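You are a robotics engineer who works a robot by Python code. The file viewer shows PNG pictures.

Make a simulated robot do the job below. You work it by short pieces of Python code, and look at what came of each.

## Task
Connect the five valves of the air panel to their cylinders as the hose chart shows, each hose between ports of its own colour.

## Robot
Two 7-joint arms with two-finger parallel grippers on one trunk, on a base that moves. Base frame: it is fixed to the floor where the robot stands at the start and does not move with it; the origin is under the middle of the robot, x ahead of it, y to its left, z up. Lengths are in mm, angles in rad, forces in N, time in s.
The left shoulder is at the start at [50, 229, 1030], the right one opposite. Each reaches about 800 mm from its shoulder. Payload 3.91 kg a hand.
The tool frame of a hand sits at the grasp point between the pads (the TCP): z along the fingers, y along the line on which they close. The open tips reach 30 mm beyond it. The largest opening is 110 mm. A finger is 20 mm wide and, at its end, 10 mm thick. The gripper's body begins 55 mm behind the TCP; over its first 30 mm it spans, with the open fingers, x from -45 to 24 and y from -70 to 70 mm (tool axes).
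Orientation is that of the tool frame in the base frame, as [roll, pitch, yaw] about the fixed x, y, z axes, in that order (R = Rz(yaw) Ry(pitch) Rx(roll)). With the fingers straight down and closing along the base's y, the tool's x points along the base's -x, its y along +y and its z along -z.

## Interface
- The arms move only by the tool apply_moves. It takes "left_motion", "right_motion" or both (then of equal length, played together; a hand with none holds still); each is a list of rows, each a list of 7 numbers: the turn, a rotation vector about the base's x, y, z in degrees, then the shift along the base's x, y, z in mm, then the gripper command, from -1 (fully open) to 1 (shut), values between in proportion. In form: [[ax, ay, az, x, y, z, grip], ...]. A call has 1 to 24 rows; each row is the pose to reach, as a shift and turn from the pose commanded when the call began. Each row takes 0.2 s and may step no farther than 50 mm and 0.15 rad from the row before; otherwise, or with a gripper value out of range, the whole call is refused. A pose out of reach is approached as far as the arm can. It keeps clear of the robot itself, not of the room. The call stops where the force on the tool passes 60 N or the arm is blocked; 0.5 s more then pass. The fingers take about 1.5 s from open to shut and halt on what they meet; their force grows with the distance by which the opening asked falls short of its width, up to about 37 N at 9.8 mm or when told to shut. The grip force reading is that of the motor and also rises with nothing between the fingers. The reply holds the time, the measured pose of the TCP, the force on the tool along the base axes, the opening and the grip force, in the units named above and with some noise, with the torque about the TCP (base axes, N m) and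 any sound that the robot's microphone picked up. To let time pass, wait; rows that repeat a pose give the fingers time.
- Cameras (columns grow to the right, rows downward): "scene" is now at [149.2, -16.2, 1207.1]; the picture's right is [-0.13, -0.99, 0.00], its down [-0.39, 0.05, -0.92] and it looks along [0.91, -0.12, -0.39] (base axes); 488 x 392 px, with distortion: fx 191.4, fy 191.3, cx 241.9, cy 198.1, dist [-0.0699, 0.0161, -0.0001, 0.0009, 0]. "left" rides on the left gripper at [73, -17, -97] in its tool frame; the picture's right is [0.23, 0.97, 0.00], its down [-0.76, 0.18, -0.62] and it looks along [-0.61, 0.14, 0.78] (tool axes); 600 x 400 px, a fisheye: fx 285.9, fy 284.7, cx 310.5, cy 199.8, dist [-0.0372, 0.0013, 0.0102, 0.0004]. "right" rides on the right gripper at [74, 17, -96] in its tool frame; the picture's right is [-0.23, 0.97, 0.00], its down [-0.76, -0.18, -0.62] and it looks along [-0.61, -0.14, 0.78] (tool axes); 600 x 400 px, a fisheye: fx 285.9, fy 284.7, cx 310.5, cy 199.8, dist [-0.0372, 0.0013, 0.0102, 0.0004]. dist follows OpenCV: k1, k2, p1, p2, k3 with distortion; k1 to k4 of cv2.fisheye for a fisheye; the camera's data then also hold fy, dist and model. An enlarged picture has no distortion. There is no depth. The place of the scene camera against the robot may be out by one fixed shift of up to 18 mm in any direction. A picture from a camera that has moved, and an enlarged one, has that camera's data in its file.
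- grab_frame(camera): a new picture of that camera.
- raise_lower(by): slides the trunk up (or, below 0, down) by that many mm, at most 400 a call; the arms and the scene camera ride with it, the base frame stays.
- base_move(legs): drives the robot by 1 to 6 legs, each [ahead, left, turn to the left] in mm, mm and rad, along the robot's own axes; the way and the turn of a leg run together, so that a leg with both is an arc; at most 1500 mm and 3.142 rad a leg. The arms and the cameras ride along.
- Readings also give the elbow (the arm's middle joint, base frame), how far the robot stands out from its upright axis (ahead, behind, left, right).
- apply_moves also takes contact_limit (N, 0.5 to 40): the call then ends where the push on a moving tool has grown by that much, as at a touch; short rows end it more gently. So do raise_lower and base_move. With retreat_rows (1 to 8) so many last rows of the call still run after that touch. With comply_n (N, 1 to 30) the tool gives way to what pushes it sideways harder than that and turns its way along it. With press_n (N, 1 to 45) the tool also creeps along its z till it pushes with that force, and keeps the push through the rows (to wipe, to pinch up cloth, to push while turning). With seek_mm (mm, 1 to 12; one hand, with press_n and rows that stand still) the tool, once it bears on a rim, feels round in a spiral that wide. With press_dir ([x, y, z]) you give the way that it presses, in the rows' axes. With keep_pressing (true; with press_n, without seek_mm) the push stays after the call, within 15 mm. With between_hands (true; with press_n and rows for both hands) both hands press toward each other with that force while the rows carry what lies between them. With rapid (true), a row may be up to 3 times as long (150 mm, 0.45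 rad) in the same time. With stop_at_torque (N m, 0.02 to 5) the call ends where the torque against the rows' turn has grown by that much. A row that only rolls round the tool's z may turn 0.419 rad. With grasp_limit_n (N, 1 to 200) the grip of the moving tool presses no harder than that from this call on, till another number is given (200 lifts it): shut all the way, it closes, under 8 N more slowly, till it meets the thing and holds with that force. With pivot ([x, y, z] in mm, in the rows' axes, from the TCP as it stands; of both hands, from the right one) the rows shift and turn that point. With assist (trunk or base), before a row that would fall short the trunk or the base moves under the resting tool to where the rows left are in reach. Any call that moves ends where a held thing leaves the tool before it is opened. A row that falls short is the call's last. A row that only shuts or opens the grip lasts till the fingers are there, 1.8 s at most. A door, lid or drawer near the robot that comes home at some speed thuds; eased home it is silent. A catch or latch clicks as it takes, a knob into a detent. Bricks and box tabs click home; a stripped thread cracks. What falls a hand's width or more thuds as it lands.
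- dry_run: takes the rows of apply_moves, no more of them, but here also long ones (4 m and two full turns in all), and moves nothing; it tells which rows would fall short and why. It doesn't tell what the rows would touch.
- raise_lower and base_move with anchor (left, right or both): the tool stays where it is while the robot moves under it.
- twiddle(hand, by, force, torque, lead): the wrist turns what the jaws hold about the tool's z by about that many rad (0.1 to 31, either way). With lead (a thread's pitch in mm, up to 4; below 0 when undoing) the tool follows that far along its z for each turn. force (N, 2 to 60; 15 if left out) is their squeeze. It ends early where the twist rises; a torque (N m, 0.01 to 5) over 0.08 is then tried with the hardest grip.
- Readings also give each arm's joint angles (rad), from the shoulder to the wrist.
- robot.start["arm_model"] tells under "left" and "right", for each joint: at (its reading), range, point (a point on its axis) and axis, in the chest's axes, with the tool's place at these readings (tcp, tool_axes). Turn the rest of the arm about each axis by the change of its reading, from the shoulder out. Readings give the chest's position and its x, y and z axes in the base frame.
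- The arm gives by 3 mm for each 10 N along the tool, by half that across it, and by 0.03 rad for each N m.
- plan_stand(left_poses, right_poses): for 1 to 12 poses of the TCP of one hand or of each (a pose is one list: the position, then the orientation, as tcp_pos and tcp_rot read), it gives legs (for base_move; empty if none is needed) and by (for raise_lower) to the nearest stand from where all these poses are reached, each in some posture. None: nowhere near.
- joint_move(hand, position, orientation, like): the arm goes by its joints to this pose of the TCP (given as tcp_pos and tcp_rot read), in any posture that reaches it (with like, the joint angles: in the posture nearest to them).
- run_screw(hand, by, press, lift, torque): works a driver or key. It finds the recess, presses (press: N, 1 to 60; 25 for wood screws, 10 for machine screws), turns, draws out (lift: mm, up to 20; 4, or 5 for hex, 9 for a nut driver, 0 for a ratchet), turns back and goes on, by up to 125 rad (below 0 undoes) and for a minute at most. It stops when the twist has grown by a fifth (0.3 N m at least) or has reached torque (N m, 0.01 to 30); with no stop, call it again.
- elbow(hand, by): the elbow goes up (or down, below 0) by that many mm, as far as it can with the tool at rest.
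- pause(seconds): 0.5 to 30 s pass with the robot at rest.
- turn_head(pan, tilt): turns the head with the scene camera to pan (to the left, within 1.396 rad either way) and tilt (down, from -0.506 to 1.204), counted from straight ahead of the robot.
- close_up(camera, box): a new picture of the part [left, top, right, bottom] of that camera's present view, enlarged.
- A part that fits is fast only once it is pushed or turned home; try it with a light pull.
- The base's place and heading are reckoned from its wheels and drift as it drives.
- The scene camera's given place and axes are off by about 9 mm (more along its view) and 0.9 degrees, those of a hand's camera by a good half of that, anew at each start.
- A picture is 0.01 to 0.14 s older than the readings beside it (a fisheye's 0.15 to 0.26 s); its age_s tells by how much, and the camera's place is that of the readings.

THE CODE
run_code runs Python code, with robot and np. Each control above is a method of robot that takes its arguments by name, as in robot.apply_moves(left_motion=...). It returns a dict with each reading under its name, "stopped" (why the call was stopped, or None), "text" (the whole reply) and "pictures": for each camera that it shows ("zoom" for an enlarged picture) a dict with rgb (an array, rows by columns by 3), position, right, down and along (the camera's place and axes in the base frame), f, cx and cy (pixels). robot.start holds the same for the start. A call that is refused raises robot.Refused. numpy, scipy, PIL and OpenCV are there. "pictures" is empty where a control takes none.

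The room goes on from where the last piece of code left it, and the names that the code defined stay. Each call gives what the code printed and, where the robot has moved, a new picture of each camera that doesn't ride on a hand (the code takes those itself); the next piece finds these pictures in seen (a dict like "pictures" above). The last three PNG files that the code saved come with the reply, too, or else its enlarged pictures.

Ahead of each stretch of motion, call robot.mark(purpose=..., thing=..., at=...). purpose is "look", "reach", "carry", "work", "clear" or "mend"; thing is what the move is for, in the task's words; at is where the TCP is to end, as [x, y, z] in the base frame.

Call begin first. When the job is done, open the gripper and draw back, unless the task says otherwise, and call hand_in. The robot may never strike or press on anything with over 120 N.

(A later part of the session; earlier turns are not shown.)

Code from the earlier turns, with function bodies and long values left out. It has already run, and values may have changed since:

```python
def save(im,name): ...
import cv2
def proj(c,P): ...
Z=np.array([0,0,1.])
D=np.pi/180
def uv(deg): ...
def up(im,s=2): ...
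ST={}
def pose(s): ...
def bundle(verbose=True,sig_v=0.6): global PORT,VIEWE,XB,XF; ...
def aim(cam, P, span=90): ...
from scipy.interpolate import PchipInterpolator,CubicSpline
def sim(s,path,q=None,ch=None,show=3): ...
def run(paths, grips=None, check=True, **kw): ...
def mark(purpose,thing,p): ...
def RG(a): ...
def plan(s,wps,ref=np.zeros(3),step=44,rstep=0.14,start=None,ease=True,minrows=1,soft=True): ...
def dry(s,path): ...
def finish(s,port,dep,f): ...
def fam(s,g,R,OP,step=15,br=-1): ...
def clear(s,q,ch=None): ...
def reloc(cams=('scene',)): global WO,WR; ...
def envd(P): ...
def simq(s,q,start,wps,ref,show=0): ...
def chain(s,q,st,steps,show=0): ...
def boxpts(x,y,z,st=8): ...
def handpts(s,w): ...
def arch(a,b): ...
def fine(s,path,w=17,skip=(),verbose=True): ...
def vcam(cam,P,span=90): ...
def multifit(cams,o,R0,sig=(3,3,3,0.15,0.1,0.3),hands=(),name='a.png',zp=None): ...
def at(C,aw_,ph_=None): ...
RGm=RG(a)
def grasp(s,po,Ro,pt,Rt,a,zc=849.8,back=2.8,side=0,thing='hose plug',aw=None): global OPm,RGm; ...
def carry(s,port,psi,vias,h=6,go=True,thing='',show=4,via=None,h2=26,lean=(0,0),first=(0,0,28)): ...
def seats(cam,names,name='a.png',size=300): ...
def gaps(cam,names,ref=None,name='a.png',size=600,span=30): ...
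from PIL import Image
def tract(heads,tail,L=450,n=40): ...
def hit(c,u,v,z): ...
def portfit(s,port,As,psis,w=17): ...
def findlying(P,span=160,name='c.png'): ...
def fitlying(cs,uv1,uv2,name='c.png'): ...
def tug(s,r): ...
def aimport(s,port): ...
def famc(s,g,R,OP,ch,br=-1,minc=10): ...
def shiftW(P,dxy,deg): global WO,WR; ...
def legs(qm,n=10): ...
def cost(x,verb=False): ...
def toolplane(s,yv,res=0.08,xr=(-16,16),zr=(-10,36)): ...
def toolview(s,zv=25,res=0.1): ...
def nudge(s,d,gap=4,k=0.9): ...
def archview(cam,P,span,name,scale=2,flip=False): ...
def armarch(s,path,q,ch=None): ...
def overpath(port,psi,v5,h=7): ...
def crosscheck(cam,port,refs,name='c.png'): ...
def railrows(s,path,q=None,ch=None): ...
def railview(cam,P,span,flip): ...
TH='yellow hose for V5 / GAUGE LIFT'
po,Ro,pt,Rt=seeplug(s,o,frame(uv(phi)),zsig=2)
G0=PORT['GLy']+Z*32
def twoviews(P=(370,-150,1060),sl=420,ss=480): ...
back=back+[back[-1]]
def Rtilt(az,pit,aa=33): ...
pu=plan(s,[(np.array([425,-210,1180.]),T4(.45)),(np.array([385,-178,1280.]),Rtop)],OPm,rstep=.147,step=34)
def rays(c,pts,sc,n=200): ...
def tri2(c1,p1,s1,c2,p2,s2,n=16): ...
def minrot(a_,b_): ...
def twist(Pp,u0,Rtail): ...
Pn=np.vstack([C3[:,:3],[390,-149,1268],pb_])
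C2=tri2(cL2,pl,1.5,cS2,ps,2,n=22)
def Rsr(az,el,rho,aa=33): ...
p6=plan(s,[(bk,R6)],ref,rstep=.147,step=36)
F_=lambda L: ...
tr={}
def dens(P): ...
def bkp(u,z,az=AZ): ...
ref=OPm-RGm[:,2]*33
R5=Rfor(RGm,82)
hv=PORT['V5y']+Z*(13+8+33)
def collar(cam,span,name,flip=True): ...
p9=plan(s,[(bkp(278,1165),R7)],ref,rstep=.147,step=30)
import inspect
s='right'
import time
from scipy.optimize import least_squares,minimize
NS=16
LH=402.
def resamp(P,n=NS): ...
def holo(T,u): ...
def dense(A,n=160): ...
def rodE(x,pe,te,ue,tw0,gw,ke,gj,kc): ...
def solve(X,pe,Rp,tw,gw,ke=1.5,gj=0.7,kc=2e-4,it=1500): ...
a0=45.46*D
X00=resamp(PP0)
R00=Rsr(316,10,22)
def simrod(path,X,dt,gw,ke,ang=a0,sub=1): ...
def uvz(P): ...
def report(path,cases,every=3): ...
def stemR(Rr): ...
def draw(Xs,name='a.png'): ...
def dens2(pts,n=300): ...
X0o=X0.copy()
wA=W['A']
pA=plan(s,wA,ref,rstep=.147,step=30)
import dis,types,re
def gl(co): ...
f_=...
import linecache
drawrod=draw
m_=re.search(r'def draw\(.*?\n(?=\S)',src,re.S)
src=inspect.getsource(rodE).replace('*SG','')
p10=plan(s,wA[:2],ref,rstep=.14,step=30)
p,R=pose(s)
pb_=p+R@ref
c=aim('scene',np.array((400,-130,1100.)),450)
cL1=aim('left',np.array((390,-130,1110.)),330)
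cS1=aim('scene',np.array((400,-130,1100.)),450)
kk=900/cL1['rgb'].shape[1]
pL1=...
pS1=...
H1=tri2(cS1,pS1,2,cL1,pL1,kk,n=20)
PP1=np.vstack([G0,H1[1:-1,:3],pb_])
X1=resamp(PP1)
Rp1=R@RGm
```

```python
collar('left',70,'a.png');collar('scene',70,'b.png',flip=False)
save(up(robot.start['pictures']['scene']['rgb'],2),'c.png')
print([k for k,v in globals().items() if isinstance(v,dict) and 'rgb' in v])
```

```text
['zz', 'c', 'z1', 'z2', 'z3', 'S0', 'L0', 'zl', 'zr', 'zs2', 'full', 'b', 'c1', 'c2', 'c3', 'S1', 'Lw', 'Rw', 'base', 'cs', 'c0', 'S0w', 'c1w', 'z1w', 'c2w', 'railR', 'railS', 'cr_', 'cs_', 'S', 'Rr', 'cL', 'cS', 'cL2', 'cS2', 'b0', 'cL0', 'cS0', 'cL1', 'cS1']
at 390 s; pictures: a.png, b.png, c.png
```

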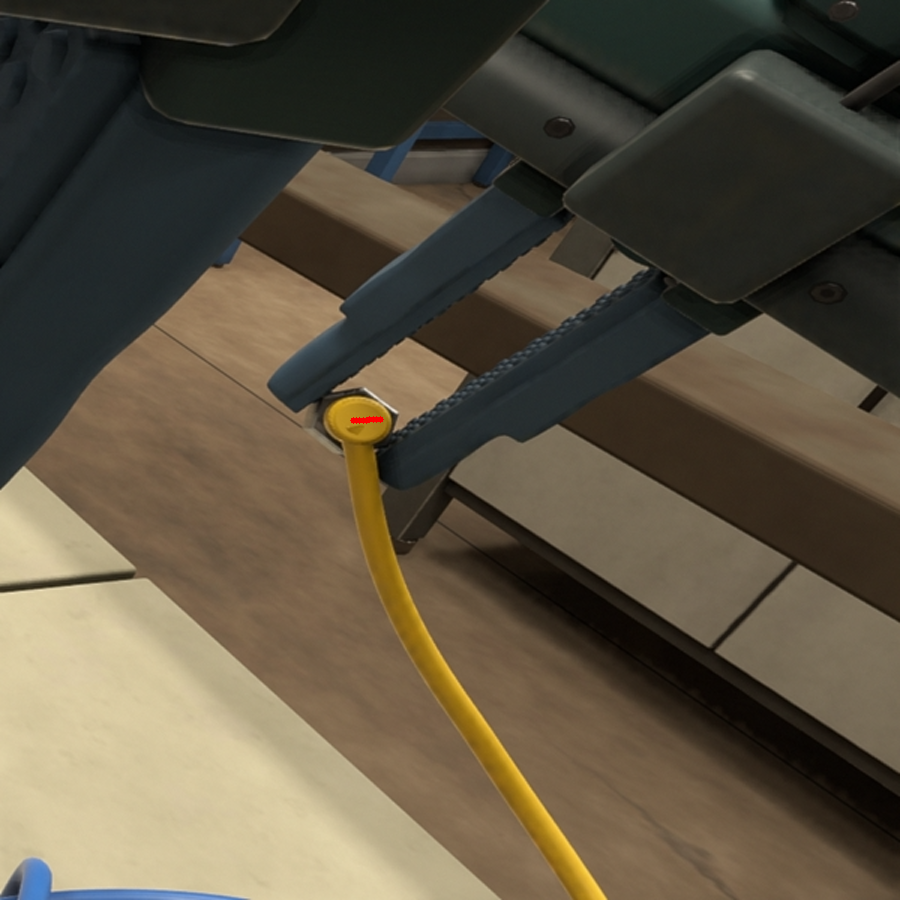

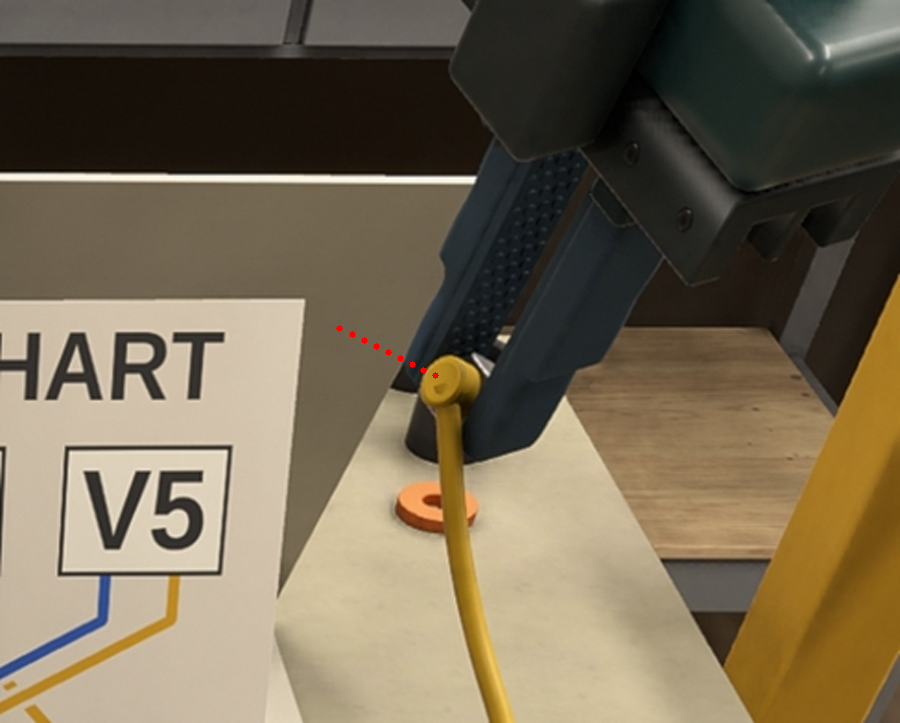

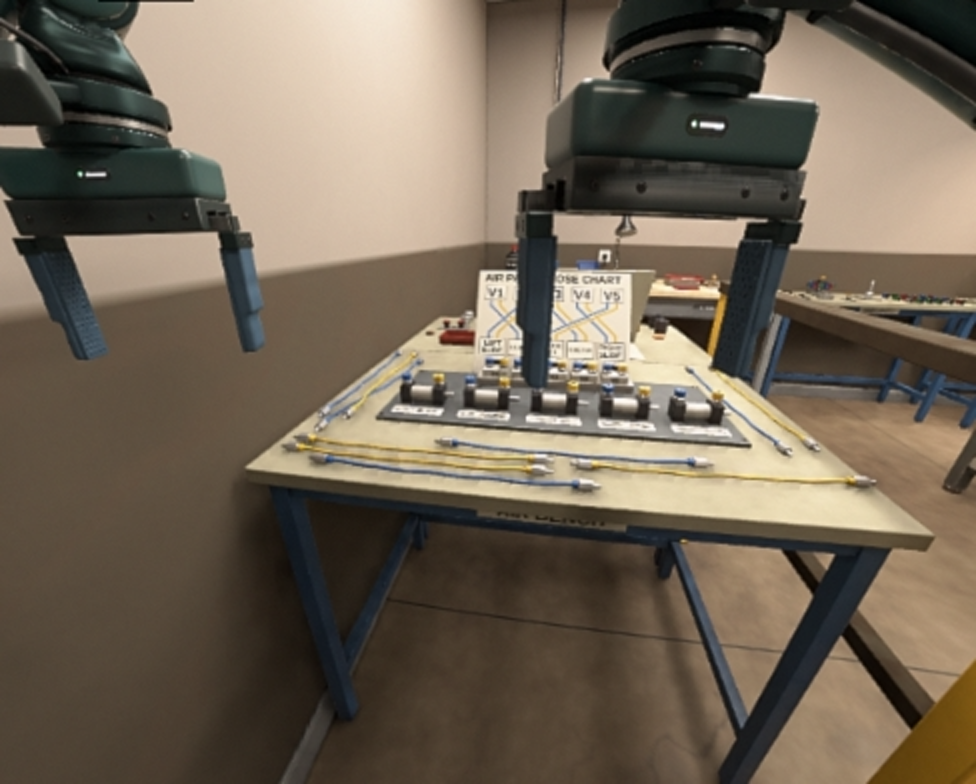

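```python
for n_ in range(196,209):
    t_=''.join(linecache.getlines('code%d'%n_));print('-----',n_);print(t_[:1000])
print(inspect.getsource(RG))
print('state0',twist(X00,uv(198),R00@RG(33)),'state1',twist(X0o,uv(198),p9[-1][1]@RG(33)),'state2',twist(X1,uv(198),R@RG(33)))
print('final',twist(arch('GLy','V5y'),uv(198),R5@RG(33)))
```

```text
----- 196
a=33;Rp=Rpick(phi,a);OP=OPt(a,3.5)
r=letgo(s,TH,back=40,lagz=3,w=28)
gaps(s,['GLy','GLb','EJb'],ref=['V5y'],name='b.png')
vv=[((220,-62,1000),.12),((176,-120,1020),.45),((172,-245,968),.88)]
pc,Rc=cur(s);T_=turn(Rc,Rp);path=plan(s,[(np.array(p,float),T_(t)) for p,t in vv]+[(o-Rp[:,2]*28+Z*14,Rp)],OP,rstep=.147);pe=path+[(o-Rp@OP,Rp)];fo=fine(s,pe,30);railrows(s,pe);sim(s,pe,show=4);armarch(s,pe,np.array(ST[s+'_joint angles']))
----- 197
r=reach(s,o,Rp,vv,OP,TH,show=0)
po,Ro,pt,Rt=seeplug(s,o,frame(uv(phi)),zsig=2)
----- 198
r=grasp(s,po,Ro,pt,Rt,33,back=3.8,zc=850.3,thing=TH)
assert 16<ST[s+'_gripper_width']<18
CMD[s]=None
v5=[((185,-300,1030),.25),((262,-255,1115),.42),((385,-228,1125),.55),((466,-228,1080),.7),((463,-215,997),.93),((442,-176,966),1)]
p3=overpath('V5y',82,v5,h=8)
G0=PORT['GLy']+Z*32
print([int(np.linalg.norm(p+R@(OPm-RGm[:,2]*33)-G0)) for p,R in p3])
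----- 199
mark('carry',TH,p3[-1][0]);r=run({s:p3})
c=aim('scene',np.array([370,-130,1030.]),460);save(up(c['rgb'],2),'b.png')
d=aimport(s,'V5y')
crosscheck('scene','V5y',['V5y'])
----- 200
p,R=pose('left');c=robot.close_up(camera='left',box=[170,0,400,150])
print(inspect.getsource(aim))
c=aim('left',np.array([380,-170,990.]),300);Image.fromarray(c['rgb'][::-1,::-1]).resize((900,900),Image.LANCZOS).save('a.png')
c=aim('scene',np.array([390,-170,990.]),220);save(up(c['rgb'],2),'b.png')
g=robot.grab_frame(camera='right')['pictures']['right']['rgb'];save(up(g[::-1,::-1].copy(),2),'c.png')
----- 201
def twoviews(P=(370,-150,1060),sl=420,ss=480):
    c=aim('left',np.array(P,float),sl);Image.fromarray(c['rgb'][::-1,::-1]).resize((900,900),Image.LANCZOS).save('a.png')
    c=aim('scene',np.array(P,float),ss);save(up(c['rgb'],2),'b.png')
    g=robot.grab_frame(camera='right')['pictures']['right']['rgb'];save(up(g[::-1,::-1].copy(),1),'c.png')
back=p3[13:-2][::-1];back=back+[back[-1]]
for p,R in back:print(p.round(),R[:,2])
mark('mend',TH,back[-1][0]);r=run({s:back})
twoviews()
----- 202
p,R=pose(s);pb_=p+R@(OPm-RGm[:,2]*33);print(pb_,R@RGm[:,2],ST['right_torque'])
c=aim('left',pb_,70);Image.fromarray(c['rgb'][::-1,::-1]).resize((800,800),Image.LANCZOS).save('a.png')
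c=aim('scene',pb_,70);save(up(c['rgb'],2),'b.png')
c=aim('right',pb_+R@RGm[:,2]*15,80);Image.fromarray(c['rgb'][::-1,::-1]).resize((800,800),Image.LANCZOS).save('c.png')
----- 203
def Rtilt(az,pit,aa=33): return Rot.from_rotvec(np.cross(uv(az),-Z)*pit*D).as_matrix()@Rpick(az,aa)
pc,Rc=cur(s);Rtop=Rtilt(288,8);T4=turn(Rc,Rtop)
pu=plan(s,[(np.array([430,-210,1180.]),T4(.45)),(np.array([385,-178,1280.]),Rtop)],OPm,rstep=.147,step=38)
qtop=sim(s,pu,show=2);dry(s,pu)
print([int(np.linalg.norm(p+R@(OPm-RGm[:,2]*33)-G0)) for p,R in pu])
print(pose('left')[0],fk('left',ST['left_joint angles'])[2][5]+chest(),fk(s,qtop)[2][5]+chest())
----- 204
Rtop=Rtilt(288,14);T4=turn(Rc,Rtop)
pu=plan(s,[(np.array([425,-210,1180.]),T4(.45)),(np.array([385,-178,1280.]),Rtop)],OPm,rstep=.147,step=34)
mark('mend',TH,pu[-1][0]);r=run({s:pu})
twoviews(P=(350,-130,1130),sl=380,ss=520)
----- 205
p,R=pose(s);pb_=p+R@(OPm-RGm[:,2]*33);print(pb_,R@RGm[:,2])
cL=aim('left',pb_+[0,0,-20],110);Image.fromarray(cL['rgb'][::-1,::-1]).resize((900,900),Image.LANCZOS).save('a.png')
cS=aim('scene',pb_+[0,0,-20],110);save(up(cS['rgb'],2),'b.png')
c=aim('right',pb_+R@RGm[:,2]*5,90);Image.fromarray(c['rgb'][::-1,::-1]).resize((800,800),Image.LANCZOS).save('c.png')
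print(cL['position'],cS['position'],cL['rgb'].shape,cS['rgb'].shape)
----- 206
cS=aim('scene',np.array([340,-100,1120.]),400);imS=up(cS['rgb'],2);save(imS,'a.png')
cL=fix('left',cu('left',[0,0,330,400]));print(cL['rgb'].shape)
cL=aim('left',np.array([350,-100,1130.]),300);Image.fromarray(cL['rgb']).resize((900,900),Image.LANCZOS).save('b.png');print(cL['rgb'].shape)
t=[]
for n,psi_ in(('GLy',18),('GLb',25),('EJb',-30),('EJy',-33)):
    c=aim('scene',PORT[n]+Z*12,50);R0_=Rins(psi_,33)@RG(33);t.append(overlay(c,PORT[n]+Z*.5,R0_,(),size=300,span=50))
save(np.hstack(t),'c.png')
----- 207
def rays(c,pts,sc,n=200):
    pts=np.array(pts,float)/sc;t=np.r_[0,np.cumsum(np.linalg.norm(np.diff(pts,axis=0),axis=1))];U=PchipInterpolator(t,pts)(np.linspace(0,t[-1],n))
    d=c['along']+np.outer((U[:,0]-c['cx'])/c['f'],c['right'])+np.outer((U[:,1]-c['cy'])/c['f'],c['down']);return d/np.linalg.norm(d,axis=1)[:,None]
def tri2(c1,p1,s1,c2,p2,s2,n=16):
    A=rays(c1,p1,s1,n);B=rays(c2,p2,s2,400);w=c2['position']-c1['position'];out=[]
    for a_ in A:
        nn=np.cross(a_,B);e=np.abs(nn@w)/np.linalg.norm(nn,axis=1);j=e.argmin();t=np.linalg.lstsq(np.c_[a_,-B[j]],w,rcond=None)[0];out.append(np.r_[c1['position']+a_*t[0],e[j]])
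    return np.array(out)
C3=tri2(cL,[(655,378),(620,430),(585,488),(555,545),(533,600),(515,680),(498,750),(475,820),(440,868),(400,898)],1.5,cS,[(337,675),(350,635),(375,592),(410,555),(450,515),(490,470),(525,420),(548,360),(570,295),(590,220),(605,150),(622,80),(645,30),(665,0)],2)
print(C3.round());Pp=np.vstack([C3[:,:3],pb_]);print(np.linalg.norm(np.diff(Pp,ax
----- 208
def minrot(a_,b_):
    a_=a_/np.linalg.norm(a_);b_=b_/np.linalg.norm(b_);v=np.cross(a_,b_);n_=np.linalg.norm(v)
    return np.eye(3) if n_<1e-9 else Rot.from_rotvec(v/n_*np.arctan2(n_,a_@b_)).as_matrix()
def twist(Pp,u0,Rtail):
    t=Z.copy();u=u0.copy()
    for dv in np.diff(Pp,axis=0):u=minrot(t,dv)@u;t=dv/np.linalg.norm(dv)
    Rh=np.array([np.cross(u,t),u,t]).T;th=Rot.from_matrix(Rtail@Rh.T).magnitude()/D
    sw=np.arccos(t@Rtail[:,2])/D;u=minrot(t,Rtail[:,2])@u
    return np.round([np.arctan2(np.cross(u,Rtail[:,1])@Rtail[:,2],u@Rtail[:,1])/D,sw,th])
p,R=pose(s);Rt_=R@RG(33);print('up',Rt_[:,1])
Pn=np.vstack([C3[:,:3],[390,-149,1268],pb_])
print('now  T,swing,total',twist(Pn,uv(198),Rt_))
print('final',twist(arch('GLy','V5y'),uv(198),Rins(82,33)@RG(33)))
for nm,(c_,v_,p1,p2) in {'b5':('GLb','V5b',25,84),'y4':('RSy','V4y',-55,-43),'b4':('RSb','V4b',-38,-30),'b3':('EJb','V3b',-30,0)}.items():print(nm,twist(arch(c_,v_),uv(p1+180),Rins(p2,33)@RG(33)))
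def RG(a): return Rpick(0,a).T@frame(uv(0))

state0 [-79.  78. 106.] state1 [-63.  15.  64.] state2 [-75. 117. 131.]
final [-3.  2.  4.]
at 390 s; pictures: none, as the robot has not moved
```

```python
def endtiles(cam,names,span=75,flip=False):
    t=[]
    for n in names:
        P=PORT[n]+Z*45;c=aim(cam,P,span)
        d_=P-c['position'];d_/=np.linalg.norm(d_);rx=np.cross(d_,Z);rx/=np.linalg.norm(rx)
        ys=np.arange(-25,25,.2);zs=np.arange(95,5,-.2);A_,B_=np.meshgrid(ys,zs);Q=PORT[n]+A_.reshape(-1,1)*rx+B_.reshape(-1,1)*Z
        U=proj(c,Q).reshape(*A_.shape,2).astype(np.float32);im=cv2.remap(c['rgb'],U[...,0],U[...,1],cv2.INTER_CUBIC);im[::8,125]=(255,0,0)
        cv2.putText(im,n,(3,20),0,.7,(255,0,0),2);t.append(im)
    return np.hstack(t)
prs=[('V1b','CLb'),('V1y','CLy'),('V2b','LSb'),('V2y','LSy'),('V3b','EJb'),('V3y','EJy'),('V4b','RSb'),('V4y','RSy'),('V5b','GLb'),('V5y','GLy')]
save(np.vstack([endtiles('scene',[a_[0] for a_ in prs[:5]],110),endtiles('scene',[a_[1] for a_ in prs[:5]],110)]),'a.png')
save(np.vstack([endtiles('scene',[a_[0] for a_ in prs[5:]],110),endtiles('scene',[a_[1] for a_ in prs[5:]],110)]),'b.png')
```

```text
at 390 s; pictures: a.png, b.png
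```

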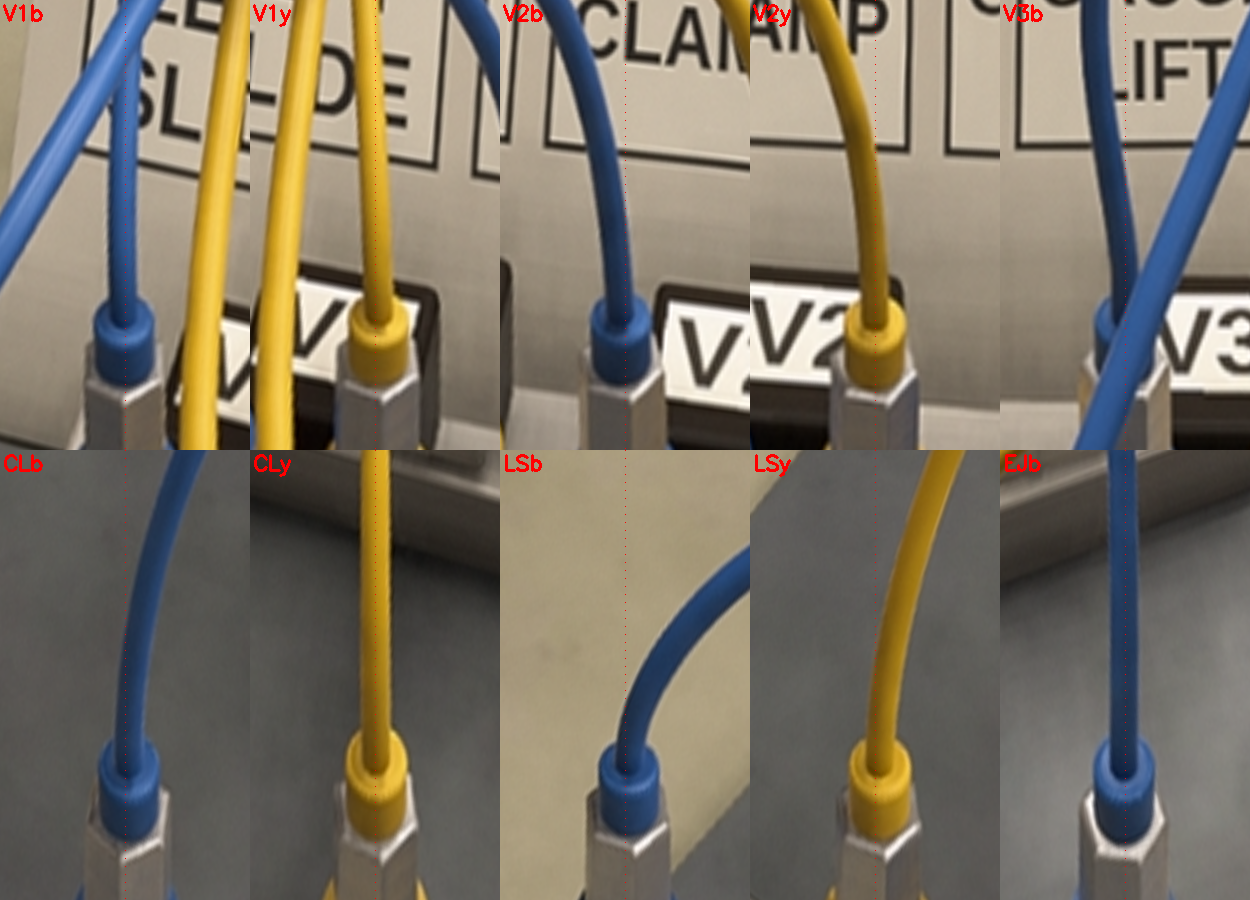

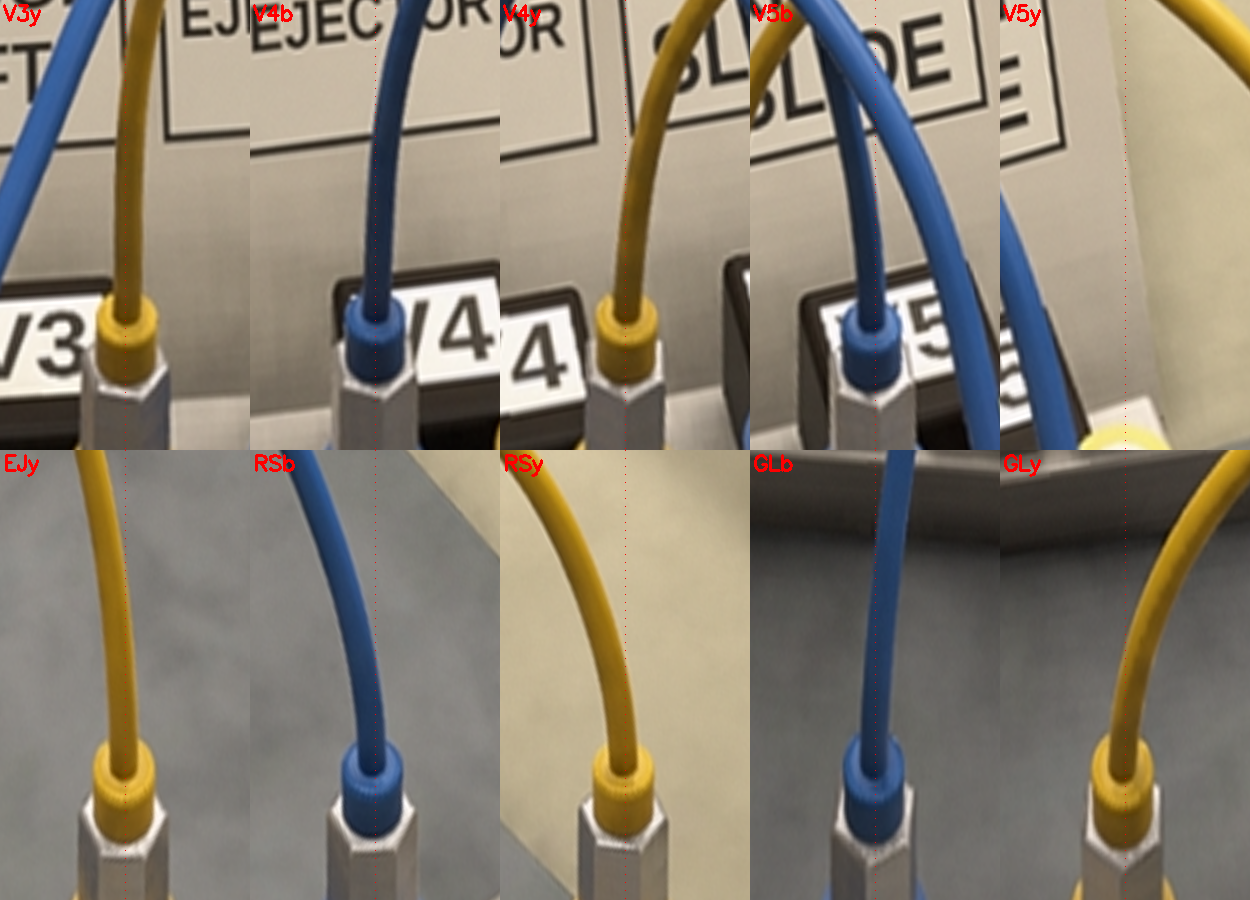

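```python
tail=po-Ro[:,2]*33
cp=np.array([G0,G0+[-2,-5,35],G0+[-18,-42,70],G0+[-42,-105,45],G0+[-66,-165,-30],tail-Ro[:,2]*40+[0,0,8],tail])
Ppick=resamp(cp,40);print(np.linalg.norm(np.diff(Ppick,axis=0),axis=1).sum(),'pick twist',twist(Ppick,uv(198),Ro))
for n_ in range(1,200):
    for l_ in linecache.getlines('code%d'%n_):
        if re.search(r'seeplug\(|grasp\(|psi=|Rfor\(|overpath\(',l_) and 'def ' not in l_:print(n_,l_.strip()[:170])
```

```text
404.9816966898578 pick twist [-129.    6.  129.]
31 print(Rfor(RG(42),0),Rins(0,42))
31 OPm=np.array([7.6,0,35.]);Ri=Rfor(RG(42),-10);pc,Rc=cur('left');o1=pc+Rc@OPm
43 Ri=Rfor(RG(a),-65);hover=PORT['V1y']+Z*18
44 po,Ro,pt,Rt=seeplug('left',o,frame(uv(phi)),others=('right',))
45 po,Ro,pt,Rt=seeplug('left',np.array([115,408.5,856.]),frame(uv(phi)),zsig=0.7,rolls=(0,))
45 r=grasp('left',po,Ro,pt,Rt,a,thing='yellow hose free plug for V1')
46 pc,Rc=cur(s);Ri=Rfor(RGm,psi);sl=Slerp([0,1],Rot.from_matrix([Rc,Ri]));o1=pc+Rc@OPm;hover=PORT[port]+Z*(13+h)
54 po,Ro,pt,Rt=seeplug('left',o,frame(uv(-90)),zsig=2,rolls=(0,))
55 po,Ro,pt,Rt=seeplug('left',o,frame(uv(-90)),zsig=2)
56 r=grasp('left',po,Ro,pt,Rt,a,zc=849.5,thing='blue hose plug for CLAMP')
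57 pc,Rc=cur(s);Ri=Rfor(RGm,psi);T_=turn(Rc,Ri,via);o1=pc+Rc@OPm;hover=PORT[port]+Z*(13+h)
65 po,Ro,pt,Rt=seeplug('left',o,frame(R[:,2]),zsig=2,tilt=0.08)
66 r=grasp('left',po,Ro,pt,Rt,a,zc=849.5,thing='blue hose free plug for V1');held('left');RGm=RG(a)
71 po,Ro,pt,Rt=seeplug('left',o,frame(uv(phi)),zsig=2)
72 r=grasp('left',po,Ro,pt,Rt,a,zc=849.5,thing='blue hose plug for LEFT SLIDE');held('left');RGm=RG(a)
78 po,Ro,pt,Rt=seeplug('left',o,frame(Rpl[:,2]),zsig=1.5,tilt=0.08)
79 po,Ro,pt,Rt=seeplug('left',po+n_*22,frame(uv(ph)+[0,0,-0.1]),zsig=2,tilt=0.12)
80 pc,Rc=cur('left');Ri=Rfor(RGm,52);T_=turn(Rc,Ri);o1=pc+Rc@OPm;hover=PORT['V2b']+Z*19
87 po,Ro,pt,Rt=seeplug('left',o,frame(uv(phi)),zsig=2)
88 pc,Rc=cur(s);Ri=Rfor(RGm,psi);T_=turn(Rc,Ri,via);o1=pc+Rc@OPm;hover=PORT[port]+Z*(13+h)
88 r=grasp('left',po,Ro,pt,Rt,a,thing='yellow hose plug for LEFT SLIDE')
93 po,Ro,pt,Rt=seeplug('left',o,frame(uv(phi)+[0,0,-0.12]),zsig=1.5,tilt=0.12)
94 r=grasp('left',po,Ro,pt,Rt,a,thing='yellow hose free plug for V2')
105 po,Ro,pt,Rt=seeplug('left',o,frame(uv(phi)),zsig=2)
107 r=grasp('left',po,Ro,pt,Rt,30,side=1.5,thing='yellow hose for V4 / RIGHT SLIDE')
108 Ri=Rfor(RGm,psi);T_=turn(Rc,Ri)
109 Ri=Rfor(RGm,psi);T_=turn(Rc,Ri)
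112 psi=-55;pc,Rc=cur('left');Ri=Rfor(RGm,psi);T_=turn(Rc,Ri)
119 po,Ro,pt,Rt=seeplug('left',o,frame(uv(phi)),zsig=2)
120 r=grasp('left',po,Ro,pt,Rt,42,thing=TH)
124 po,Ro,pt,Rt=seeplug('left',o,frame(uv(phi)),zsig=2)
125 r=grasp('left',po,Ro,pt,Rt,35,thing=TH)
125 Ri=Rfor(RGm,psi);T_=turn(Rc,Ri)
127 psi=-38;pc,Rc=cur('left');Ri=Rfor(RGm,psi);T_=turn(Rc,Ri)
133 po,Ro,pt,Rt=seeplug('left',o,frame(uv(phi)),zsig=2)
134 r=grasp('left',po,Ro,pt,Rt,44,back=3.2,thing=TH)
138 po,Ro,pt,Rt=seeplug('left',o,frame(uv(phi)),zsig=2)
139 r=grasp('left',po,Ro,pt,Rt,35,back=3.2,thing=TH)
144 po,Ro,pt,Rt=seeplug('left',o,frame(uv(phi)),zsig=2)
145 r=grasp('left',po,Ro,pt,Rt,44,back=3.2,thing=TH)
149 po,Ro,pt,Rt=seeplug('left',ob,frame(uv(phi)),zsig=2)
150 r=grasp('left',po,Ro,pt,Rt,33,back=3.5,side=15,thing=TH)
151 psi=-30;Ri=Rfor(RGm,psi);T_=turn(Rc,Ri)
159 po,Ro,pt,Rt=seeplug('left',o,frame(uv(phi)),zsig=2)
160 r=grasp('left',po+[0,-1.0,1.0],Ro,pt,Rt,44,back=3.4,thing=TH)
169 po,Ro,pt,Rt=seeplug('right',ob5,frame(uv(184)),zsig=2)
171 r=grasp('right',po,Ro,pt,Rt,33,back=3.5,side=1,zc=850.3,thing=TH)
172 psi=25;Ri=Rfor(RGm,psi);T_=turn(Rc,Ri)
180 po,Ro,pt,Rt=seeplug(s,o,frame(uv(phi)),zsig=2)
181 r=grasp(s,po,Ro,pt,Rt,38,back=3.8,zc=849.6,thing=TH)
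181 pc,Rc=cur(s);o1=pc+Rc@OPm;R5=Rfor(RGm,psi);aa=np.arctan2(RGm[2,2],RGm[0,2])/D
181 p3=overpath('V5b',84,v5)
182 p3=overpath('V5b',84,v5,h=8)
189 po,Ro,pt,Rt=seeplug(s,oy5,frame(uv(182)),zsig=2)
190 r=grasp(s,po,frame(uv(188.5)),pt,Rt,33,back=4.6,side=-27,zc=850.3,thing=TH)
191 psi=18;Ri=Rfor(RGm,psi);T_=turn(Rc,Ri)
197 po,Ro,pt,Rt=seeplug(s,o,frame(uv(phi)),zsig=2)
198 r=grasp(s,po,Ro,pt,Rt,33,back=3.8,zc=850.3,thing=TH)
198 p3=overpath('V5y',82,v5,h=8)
at 390 s; pictures: none, as the robot has not moved
```

```python
print('hooked',twist(C2[:,:3],uv(198),back[-1][1]@RG(33)),back[-1][0].round(),stemR(back[-1][1]))
print(C2[:,:3].round().astype(int).tolist())
print('top',twist(Pn,uv(198),pu[-1][1]@RG(33)),pu[-1][0].round(),stemR(pu[-1][1]))
print(Pn.round().astype(int).tolist())
e6=p6[-1][0]+p6[-1][1]@ref
print('p6',twist(np.vstack([tr['mine'][:,:3],e6]),uv(198),p6[-1][1]@RG(33)),e6.round(),stemR(p6[-1][1]))
print(tr['mine'][:,:3].round().astype(int).tolist())
import glob,os
print(os.getcwd(),len(glob.glob('*')),sorted(glob.glob('*'))[:10])
```

```text
hooked [ 49. 129. 134.] [ 463. -229. 1126.] (252, -51)
[[295, -41, 956], [298, -48, 976], [301, -57, 991], [303, -69, 1002], [305, -82, 1011], [307, -96, 1019], [309, -112, 1025], [312, -129, 1030], [317, -147, 1034], [324, -167, 1037], [333, -183, 1039], [345, -198, 1044], [358, -210, 1048], [373, -219, 1049], [387, -223, 1052], [404, -227, 1049], [422, -231, 1047], [442, -235, 1043], [461, -231, 1045], [474, -219, 1062], [482, -212, 1089], [466, -208, 1113]]
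top [-157.  116.  168.] [ 378. -156. 1308.] (288, -13)
[[294, -40, 957], [301, -45, 989], [308, -55, 1010], [315, -68, 1026], [323, -82, 1039], [332, -97, 1052], [342, -112, 1065], [354, -125, 1078], [367, -137, 1093], [378, -144, 1113], [389, -150, 1134], [399, -154, 1156], [406, -156, 1180], [409, -155, 1204], [408, -153, 1226], [403, -151, 1245], [390, -149, 1268], [373, -147, 1288]]
p6 [ 2. 43. 43.] [ 394. -193. 1287.] (303, 40)
[[294, -39, 962], [302, -45, 993], [312, -55, 1013], [320, -66, 1034], [329, -82, 1050], [339, -100, 1063], [349, -116, 1079], [358, -132, 1097], [367, -146, 1116], [377, -161, 1135], [385, -173, 1156], [391, -179, 1180]]
/workdir/runs/start0 10 ['a.png', 'b.png', 'c.png', 'left.png', 'now.json', 'pics', 'ports.png', 'printed.txt', 'right.png', 's.png']
at 390 s; pictures: none, as the robot has not moved
```

```python
states={'top':(resamp(np.vstack([G0,Pn[1:]])),pu[-1][1]@RGm),'s0':(X00,R00@RGm),'s1':(X0o,p9[-1][1]@RGm),'s2':(X1,R@RGm)}
lift=np.sin(np.linspace(0,np.pi,NS+1))[:,None]*np.array([-4,-2,8.])
def angof(X,Rp):rodE(X[1:-1].ravel(),X[-1],Rp[:,2],Rp[:,0],[0,0.],1e-7,1,.7,0);return rodE.ang
for ke in(0.02,):
 for gw in(2e-7,6e-7):
  for dt in(-540,-360,-180,0,180,360,540):
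    row=[]
    for k,(Xm,Rp) in states.items():
        an0=angof(Xm,Rp);X,an_=solve(Xm+lift,Xm[-1],Rp,[an0-dt*D,an0],gw,ke,it=800)
        row.append('%s %5.1f (th %3d, dtw %4d)'%(k,np.sqrt(((X-Xm)**2).sum(1).mean()),rodE.th[-1]/D,(an_-an0)/D))
    print(ke,gw,dt,' | '.join(row))
```

```text
0.02 2e-07 -540 top  47.0 (th 119, dtw  167) | s0  72.3 (th  21, dtw   65) | s1  73.0 (th  71, dtw   74) | s2  31.2 (th  97, dtw  118)
0.02 2e-07 -360 top  70.2 (th  95, dtw  132) | s0  72.0 (th  20, dtw   62) | s1  73.9 (th  69, dtw   63) | s2 102.6 (th  22, dtw   49)
0.02 2e-07 -180 top  98.1 (th  49, dtw   89) | s0  71.6 (th  20, dtw   58) | s1  75.1 (th  68, dtw   50) | s2  99.6 (th  20, dtw   46)
0.02 2e-07 0 top  40.1 (th  91, dtw   30) | s0  50.5 (th  24, dtw   40) | s1  55.2 (th  52, dtw   13) | s2  98.5 (th  22, dtw   44)
0.02 2e-07 180 top  19.5 (th 102, dtw    5) | s0  18.6 (th  36, dtw   14) | s1  37.4 (th  36, dtw    1) | s2  81.3 (th  45, dtw   35)
0.02 2e-07 360 top  10.6 (th 115, dtw  -17) | s0  13.9 (th  38, dtw    9) | s1  29.2 (th  28, dtw   -1) | s2  22.2 (th  97, dtw  -30)
0.02 2e-07 540 top  31.3 (th 162, dtw -179) | s0  11.6 (th  40, dtw    5) | s1  22.5 (th  22, dtw   -3) | s2  36.2 (th 160, dtw -179)
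0.02 6e-07 -540 top  42.5 (th 119, dtw  165) | s0  29.4 (th  45, dtw   57) | s1  19.3 (th  30, dtw   19) | s2  27.3 (th 103, dtw  115)
0.02 6e-07 -360 top  49.3 (th 112, dtw  142) | s0  69.7 (th  17, dtw   64) | s1  12.5 (th  17, dtw    6) | s2  23.0 (th  99, dtw   95)
0.02 6e-07 -180 top  69.9 (th 100, dtw  107) | s0  14.6 (th  45, dtw   18) | s1   9.0 (th   9, dtw    0) | s2  15.0 (th 101, dtw   64)
0.02 6e-07 0 top   9.3 (th 117, dtw   32) | s0  14.3 (th  41, dtw   12) | s1   9.2 (th   8, dtw   -3) | s2   9.5 (th 100, dtw   17)
0.02 6e-07 180 top   6.6 (th 109, dtw    4) | s0  13.6 (th  40, dtw   10) | s1  10.2 (th  10, dtw   -5) | s2  15.8 (th  97, dtw  -10)
0.02 6e-07 360 top   8.1 (th 113, dtw  -12) | s0  12.2 (th  41, dtw    7) | s1  11.4 (th  12, dtw   -6) | s2  19.7 (th  98, dtw  -29)
0.02 6e-07 540 top  29.9 (th 171, dtw -179) | s0  10.5 (th  43, dtw    3) | s1  12.6 (th  13, dtw   -7) | s2  33.7 (th 158, dtw -179)
at 390 s; pictures: none, as the robot has not moved
```

```python
def rodE2(x,pe,te,ue,tw0,gw,ke,gj,kc,dv):
    E,g=rodE(x,pe,te,ue,tw0,gw,ke,gj,kc);l=LH/NS
    e=pe-x[-3:];n_=np.linalg.norm(e);t=e/n_;E-=1e4*(t@dv)/l;g=g.copy();g[-3:]+=1e4*(dv-(dv@t)*t)/n_/l
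    return E,g
def solve2(X,pe,Rp,tw,gw,ke,dv,gj=0.7,kc=2e-4,it=800):
    r_=minimize(rodE2,X[1:-1].ravel(),args=(pe,Rp[:,2],Rp[:,0],tw,gw,ke,gj,kc,dv),jac=True,method='L-BFGS-B',options=dict(maxiter=it,maxcor=30,ftol=1e-13,gtol=1e-6))
    rodE(r_.x,pe,Rp[:,2],Rp[:,0],tw,gw,ke,gj,kc);return np.vstack([G0,r_.x.reshape(-1,3),pe]),rodE.ang
outs=[]
for k,(Xm,Rp) in states.items():
    an0=angof(Xm,Rp);t=Xm[-1]-Xm[-2];t/=np.linalg.norm(t);b1=np.cross(t,Z);b1/=np.linalg.norm(b1);b2=np.cross(t,b1)
    for gw in(3e-7,6e-7,10e-7):
        def f_(v):
            X,_=solve2(Xm+lift,Xm[-1],Rp,[an0-v[2]*10,an0],gw,0.0,b1*v[0]+b2*v[1]);f_.X=X;return (X-Xm).ravel()
        v=np.zeros(3)
        for it in range(3):
            r0=f_(v);J=np.array([(f_(v+e*0.04)-r0)/0.04 for e in np.eye(3)]).T
            v=v-np.clip(np.linalg.solve(J.T@J+np.eye(3)*2000,J.T@r0+2000*v*0.1),-.2,.2)
        r0=f_(v);M=np.cross(t,b1*v[0]+b2*v[1])/D
        print(k,gw,'rms',np.sqrt((r0**2).sum()/17).round(1),'M(deg)',M.round(),'plugframe',(M@Rp).round(),'twist',round(v[2]*10/D),'kink axis',(np.cross(t,Rp[:,2])).round(2))
```

```text
top 3e-07 rms 21.5 M(deg) [ 0. 11. -1.] plugframe [  3.  -3. -10.] twist 344 kink axis [0.69 0.09 0.57]
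top 6e-07 rms 4.3 M(deg) [-0. -0. -0.] plugframe [-0. -0.  0.] twist 155 kink axis [0.69 0.09 0.57]
top 1e-06 rms 3.9 M(deg) [-2. -7. -1.] plugframe [-4.  1.  6.] twist 142 kink axis [0.69 0.09 0.57]
s0 3e-07 rms 12.6 M(deg) [-4.  1.  3.] plugframe [-1.  4. -3.] twist 195 kink axis [ 0.6   0.42 -0.65]
s0 6e-07 rms 6.0 M(deg) [ -2. -19.  11.] plugframe [-10.  14.  14.] twist 46 kink axis [ 0.6   0.42 -0.65]
s0 1e-06 rms 6.2 M(deg) [ -2. -17.  10.] plugframe [-9. 12. 12.] twist 109 kink axis [ 0.6   0.42 -0.65]
s1 3e-07 rms 62.2 M(deg) [ 7. 19. -9.] plugframe [ 18. -12.   3.] twist -30 kink axis [-0.04  0.23 -0.01]
s1 6e-07 rms 4.6 M(deg) [ -4. -12.   5.] plugframe [-11.   7.  -2.] twist -12 kink axis [-0.04  0.23 -0.01]
s1 1e-06 rms 3.9 M(deg) [ -3. -11.   4.] plugframe [-11.   5.  -1.] twist -109 kink axis [-0.04  0.23 -0.01]
s2 3e-07 rms 11.2 M(deg) [-16.   4.   6.] plugframe [-11.   4. -14.] twist 344 kink axis [ 0.48  0.6  -0.46]
s2 6e-07 rms 7.1 M(deg) [  7. -12.   2.] plugframe [ 2.  7. 11.] twist -65 kink axis [ 0.48  0.6  -0.46]
s2 1e-06 rms 5.5 M(deg) [  3. -10.   3.] plugframe [-1.  7.  7.] twist -41 kink axis [ 0.48  0.6  -0.46]
at 390 s; pictures: none, as the robot has not moved
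```

```python
def bishop(X):
    E_=np.diff(X,axis=0);T=np.vstack([Z,E_/np.linalg.norm(E_,axis=1)[:,None]]);u=holo(T,np.array([1.,0,0]));return np.array([u,np.cross(T[-1],u),T[-1]]).T
Mm=np.array([2,-12,4.])*D@bishop(X1);Mm[2]=0;print(Mm/D,np.array([-3,-11,4.])@bishop(X0o),np.array([-2,-18,10.])@bishop(X00))
def step(X,pe,gw,mk=1.,n=2,ke=0.,Rp=None):
    X=X+np.linspace(0,1,NS+1)[:,None]**2*(pe-X[-1]);Rp=np.eye(3)[:,[0,2,1]]*[1,1,-1] if Rp is None else Rp
    for _ in range(n):
        Bf=bishop(X);dv=np.cross(Bf@Mm*mk,Bf[:,2]);X,_=solve2(X,pe,Rp,[0,0],gw,ke,dv,gj=0.,it=500)
    return X
pf=PORT['V5y']+Z*32;Xf=resamp(arch('GLy','V5y'));Xf=Xf if np.linalg.norm(Xf[0]-G0)<20 else Xf[::-1]
shapes=[]
for gw in(5e-7,10e-7):
  for mk in(0,1):
    for lean in(-25,0,25):
        X=step(Xf+np.sin(np.linspace(0,np.pi,NS+1))[:,None]*(uv(48.5)*lean+Z*8),pf,gw,mk,n=4);t=X[-2]-X[-1];t/=np.linalg.norm(t)
        print(gw,mk,lean,'mid',uvz(X[8]).round(),'top',uvz(X[np.argmax(X[:,2])]).round(),'end angle',round(np.arccos(t[2])/D),round(np.arctan2(t[1],t[0])/D));shapes.append(X)
drawrod(shapes)
```

```text
[-11.89  -4.75   0.  ] [-11.58  -3.45  -0.15] [-20.62  -1.41  -0.97]
5e-07 0 -25 mid [ 108.  -18. 1109.] top [ 108.  -18. 1109.] end angle 22 -150
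5e-07 0 0 mid [  98.   31. 1104.] top [  98.   31. 1104.] end angle 18 49
5e-07 0 25 mid [  98.   31. 1104.] top [  98.   31. 1104.] end angle 18 49
5e-07 1 -25 mid [ 108.  -19. 1109.] top [ 108.  -19. 1109.] end angle 28 -168
5e-07 1 0 mid [ 100.   12. 1106.] top [ 100.   12. 1106.] end angle 5 151
5e-07 1 25 mid [  97.   26. 1106.] top [  97.   26. 1106.] end angle 10 104
1e-06 0 -25 mid [ 112.  -46. 1101.] top [ 112.  -46. 1101.] end angle 30 -132
1e-06 0 0 mid [  98.   32. 1104.] top [  98.   32. 1104.] end angle 23 50
1e-06 0 25 mid [  98.   32. 1104.] top [  98.   32. 1104.] end angle 23 50
1e-06 1 -25 mid [ 112.  -45. 1102.] top [ 112.  -45. 1102.] end angle 33 -151
1e-06 1 0 mid [  95.   32. 1105.] top [  95.   32. 1105.] end angle 18 90
1e-06 1 25 mid [  96.   31. 1105.] top [  96.   31. 1105.] end angle 13 97
at 390 s; pictures: a.png
```

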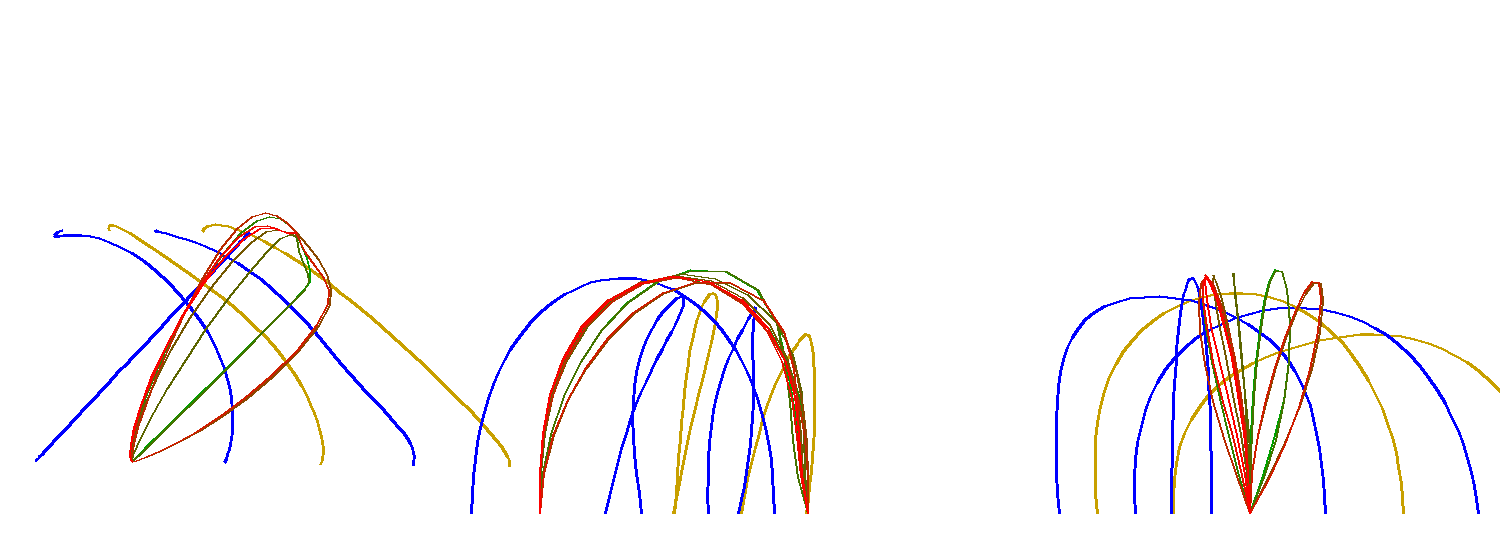

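```python
def ppath(wps,p0,st=18):
    P=np.array([p0]+list(wps),float);t=np.r_[0,np.cumsum(np.linalg.norm(np.diff(P,axis=0),axis=1))]
    return PchipInterpolator(t,P)(np.linspace(0,t[-1],int(t[-1]/st)+2))[1:]
def trial(wps,gw,mk=1.,X=None):
    X=(X1+lift) if X is None else X;Xs=[]
    for pe in ppath(wps,X[-1]):X=step(X,pe,gw,mk,n=1);Xs.append(X)
    return Xs
def endang(X):t=X[-2]-X[-1];t/=np.linalg.norm(t);return round(np.arccos(t[2])/D),round(np.arctan2(t[1],t[0])/D)
PW={'direct':[bkp(222,1105),bkp(212,1035),hv],
'low':[bkp(300,1150,318),bkp(310,1080,316),bkp(285,1015,316),bkp(240,982,317),hv],
'low+v':[bkp(290,1170,328),bkp(290,1090,322),bkp(280,1015,319),bkp(240,982,318),hv],
'flip':[bkp(230,1230,295),bkp(200,1270,270),bkp(215,1180,285),bkp(240,1080,305),bkp(220,1010,314),hv]}
t0=time.time();RES={}
for k,w_ in PW.items():
    for gw in(5e-7,9e-7):
        Xs=trial(w_,gw);RES[k,gw]=Xs;print(k,gw,'v',[int(uvz(X[8])[1]) for X in Xs[::3]],'final mid',uvz(Xs[-1][8]).round(),'end',endang(Xs[-1]),round(time.time()-t0))
drawrod(RES['direct',9e-7][::2],'a.png');drawrod(RES['low',9e-7][::3],'b.png');drawrod(RES['flip',9e-7][::3],'c.png')
```

```text
direct 5e-07 v [-90, -106, -108, -85] final mid [  99.  -66. 1101.] end (42, -143) 5
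direct 9e-07 v [-94, -112, -117, -115] final mid [ 108. -105. 1073.] end (62, -139) 11
low 5e-07 v [-69, -47, -48, -46, -40, 32] final mid [  92.  -44. 1112.] end (34, -155) 18
low 9e-07 v [-75, -49, -53, -57, -55, -72] final mid [ 104.  -81. 1090.] end (53, -138) 25
low+v 5e-07 v [-59, -25, -46, -54, -36, -30, -43] final mid [  92.  -44. 1112.] end (34, -155) 33
low+v 9e-07 v [-63, -27, -48, -63, -57, -64, -81] final mid [ 105.  -82. 1089.] end (54, -137) 42
flip 5e-07 v [-83, -82, -75, -87, -87, -96, -123, -135, -133, -129, -28] final mid [  59. -124. 1027.] end (88, -172) 60
flip 9e-07 v [-87, -89, -83, -91, -97, -102, -127, -137, -141, -141, -132] final mid [ 108.  -99. 1077.] end (61, -138) 77
at 390 s; pictures: a.png, b.png, c.png
```

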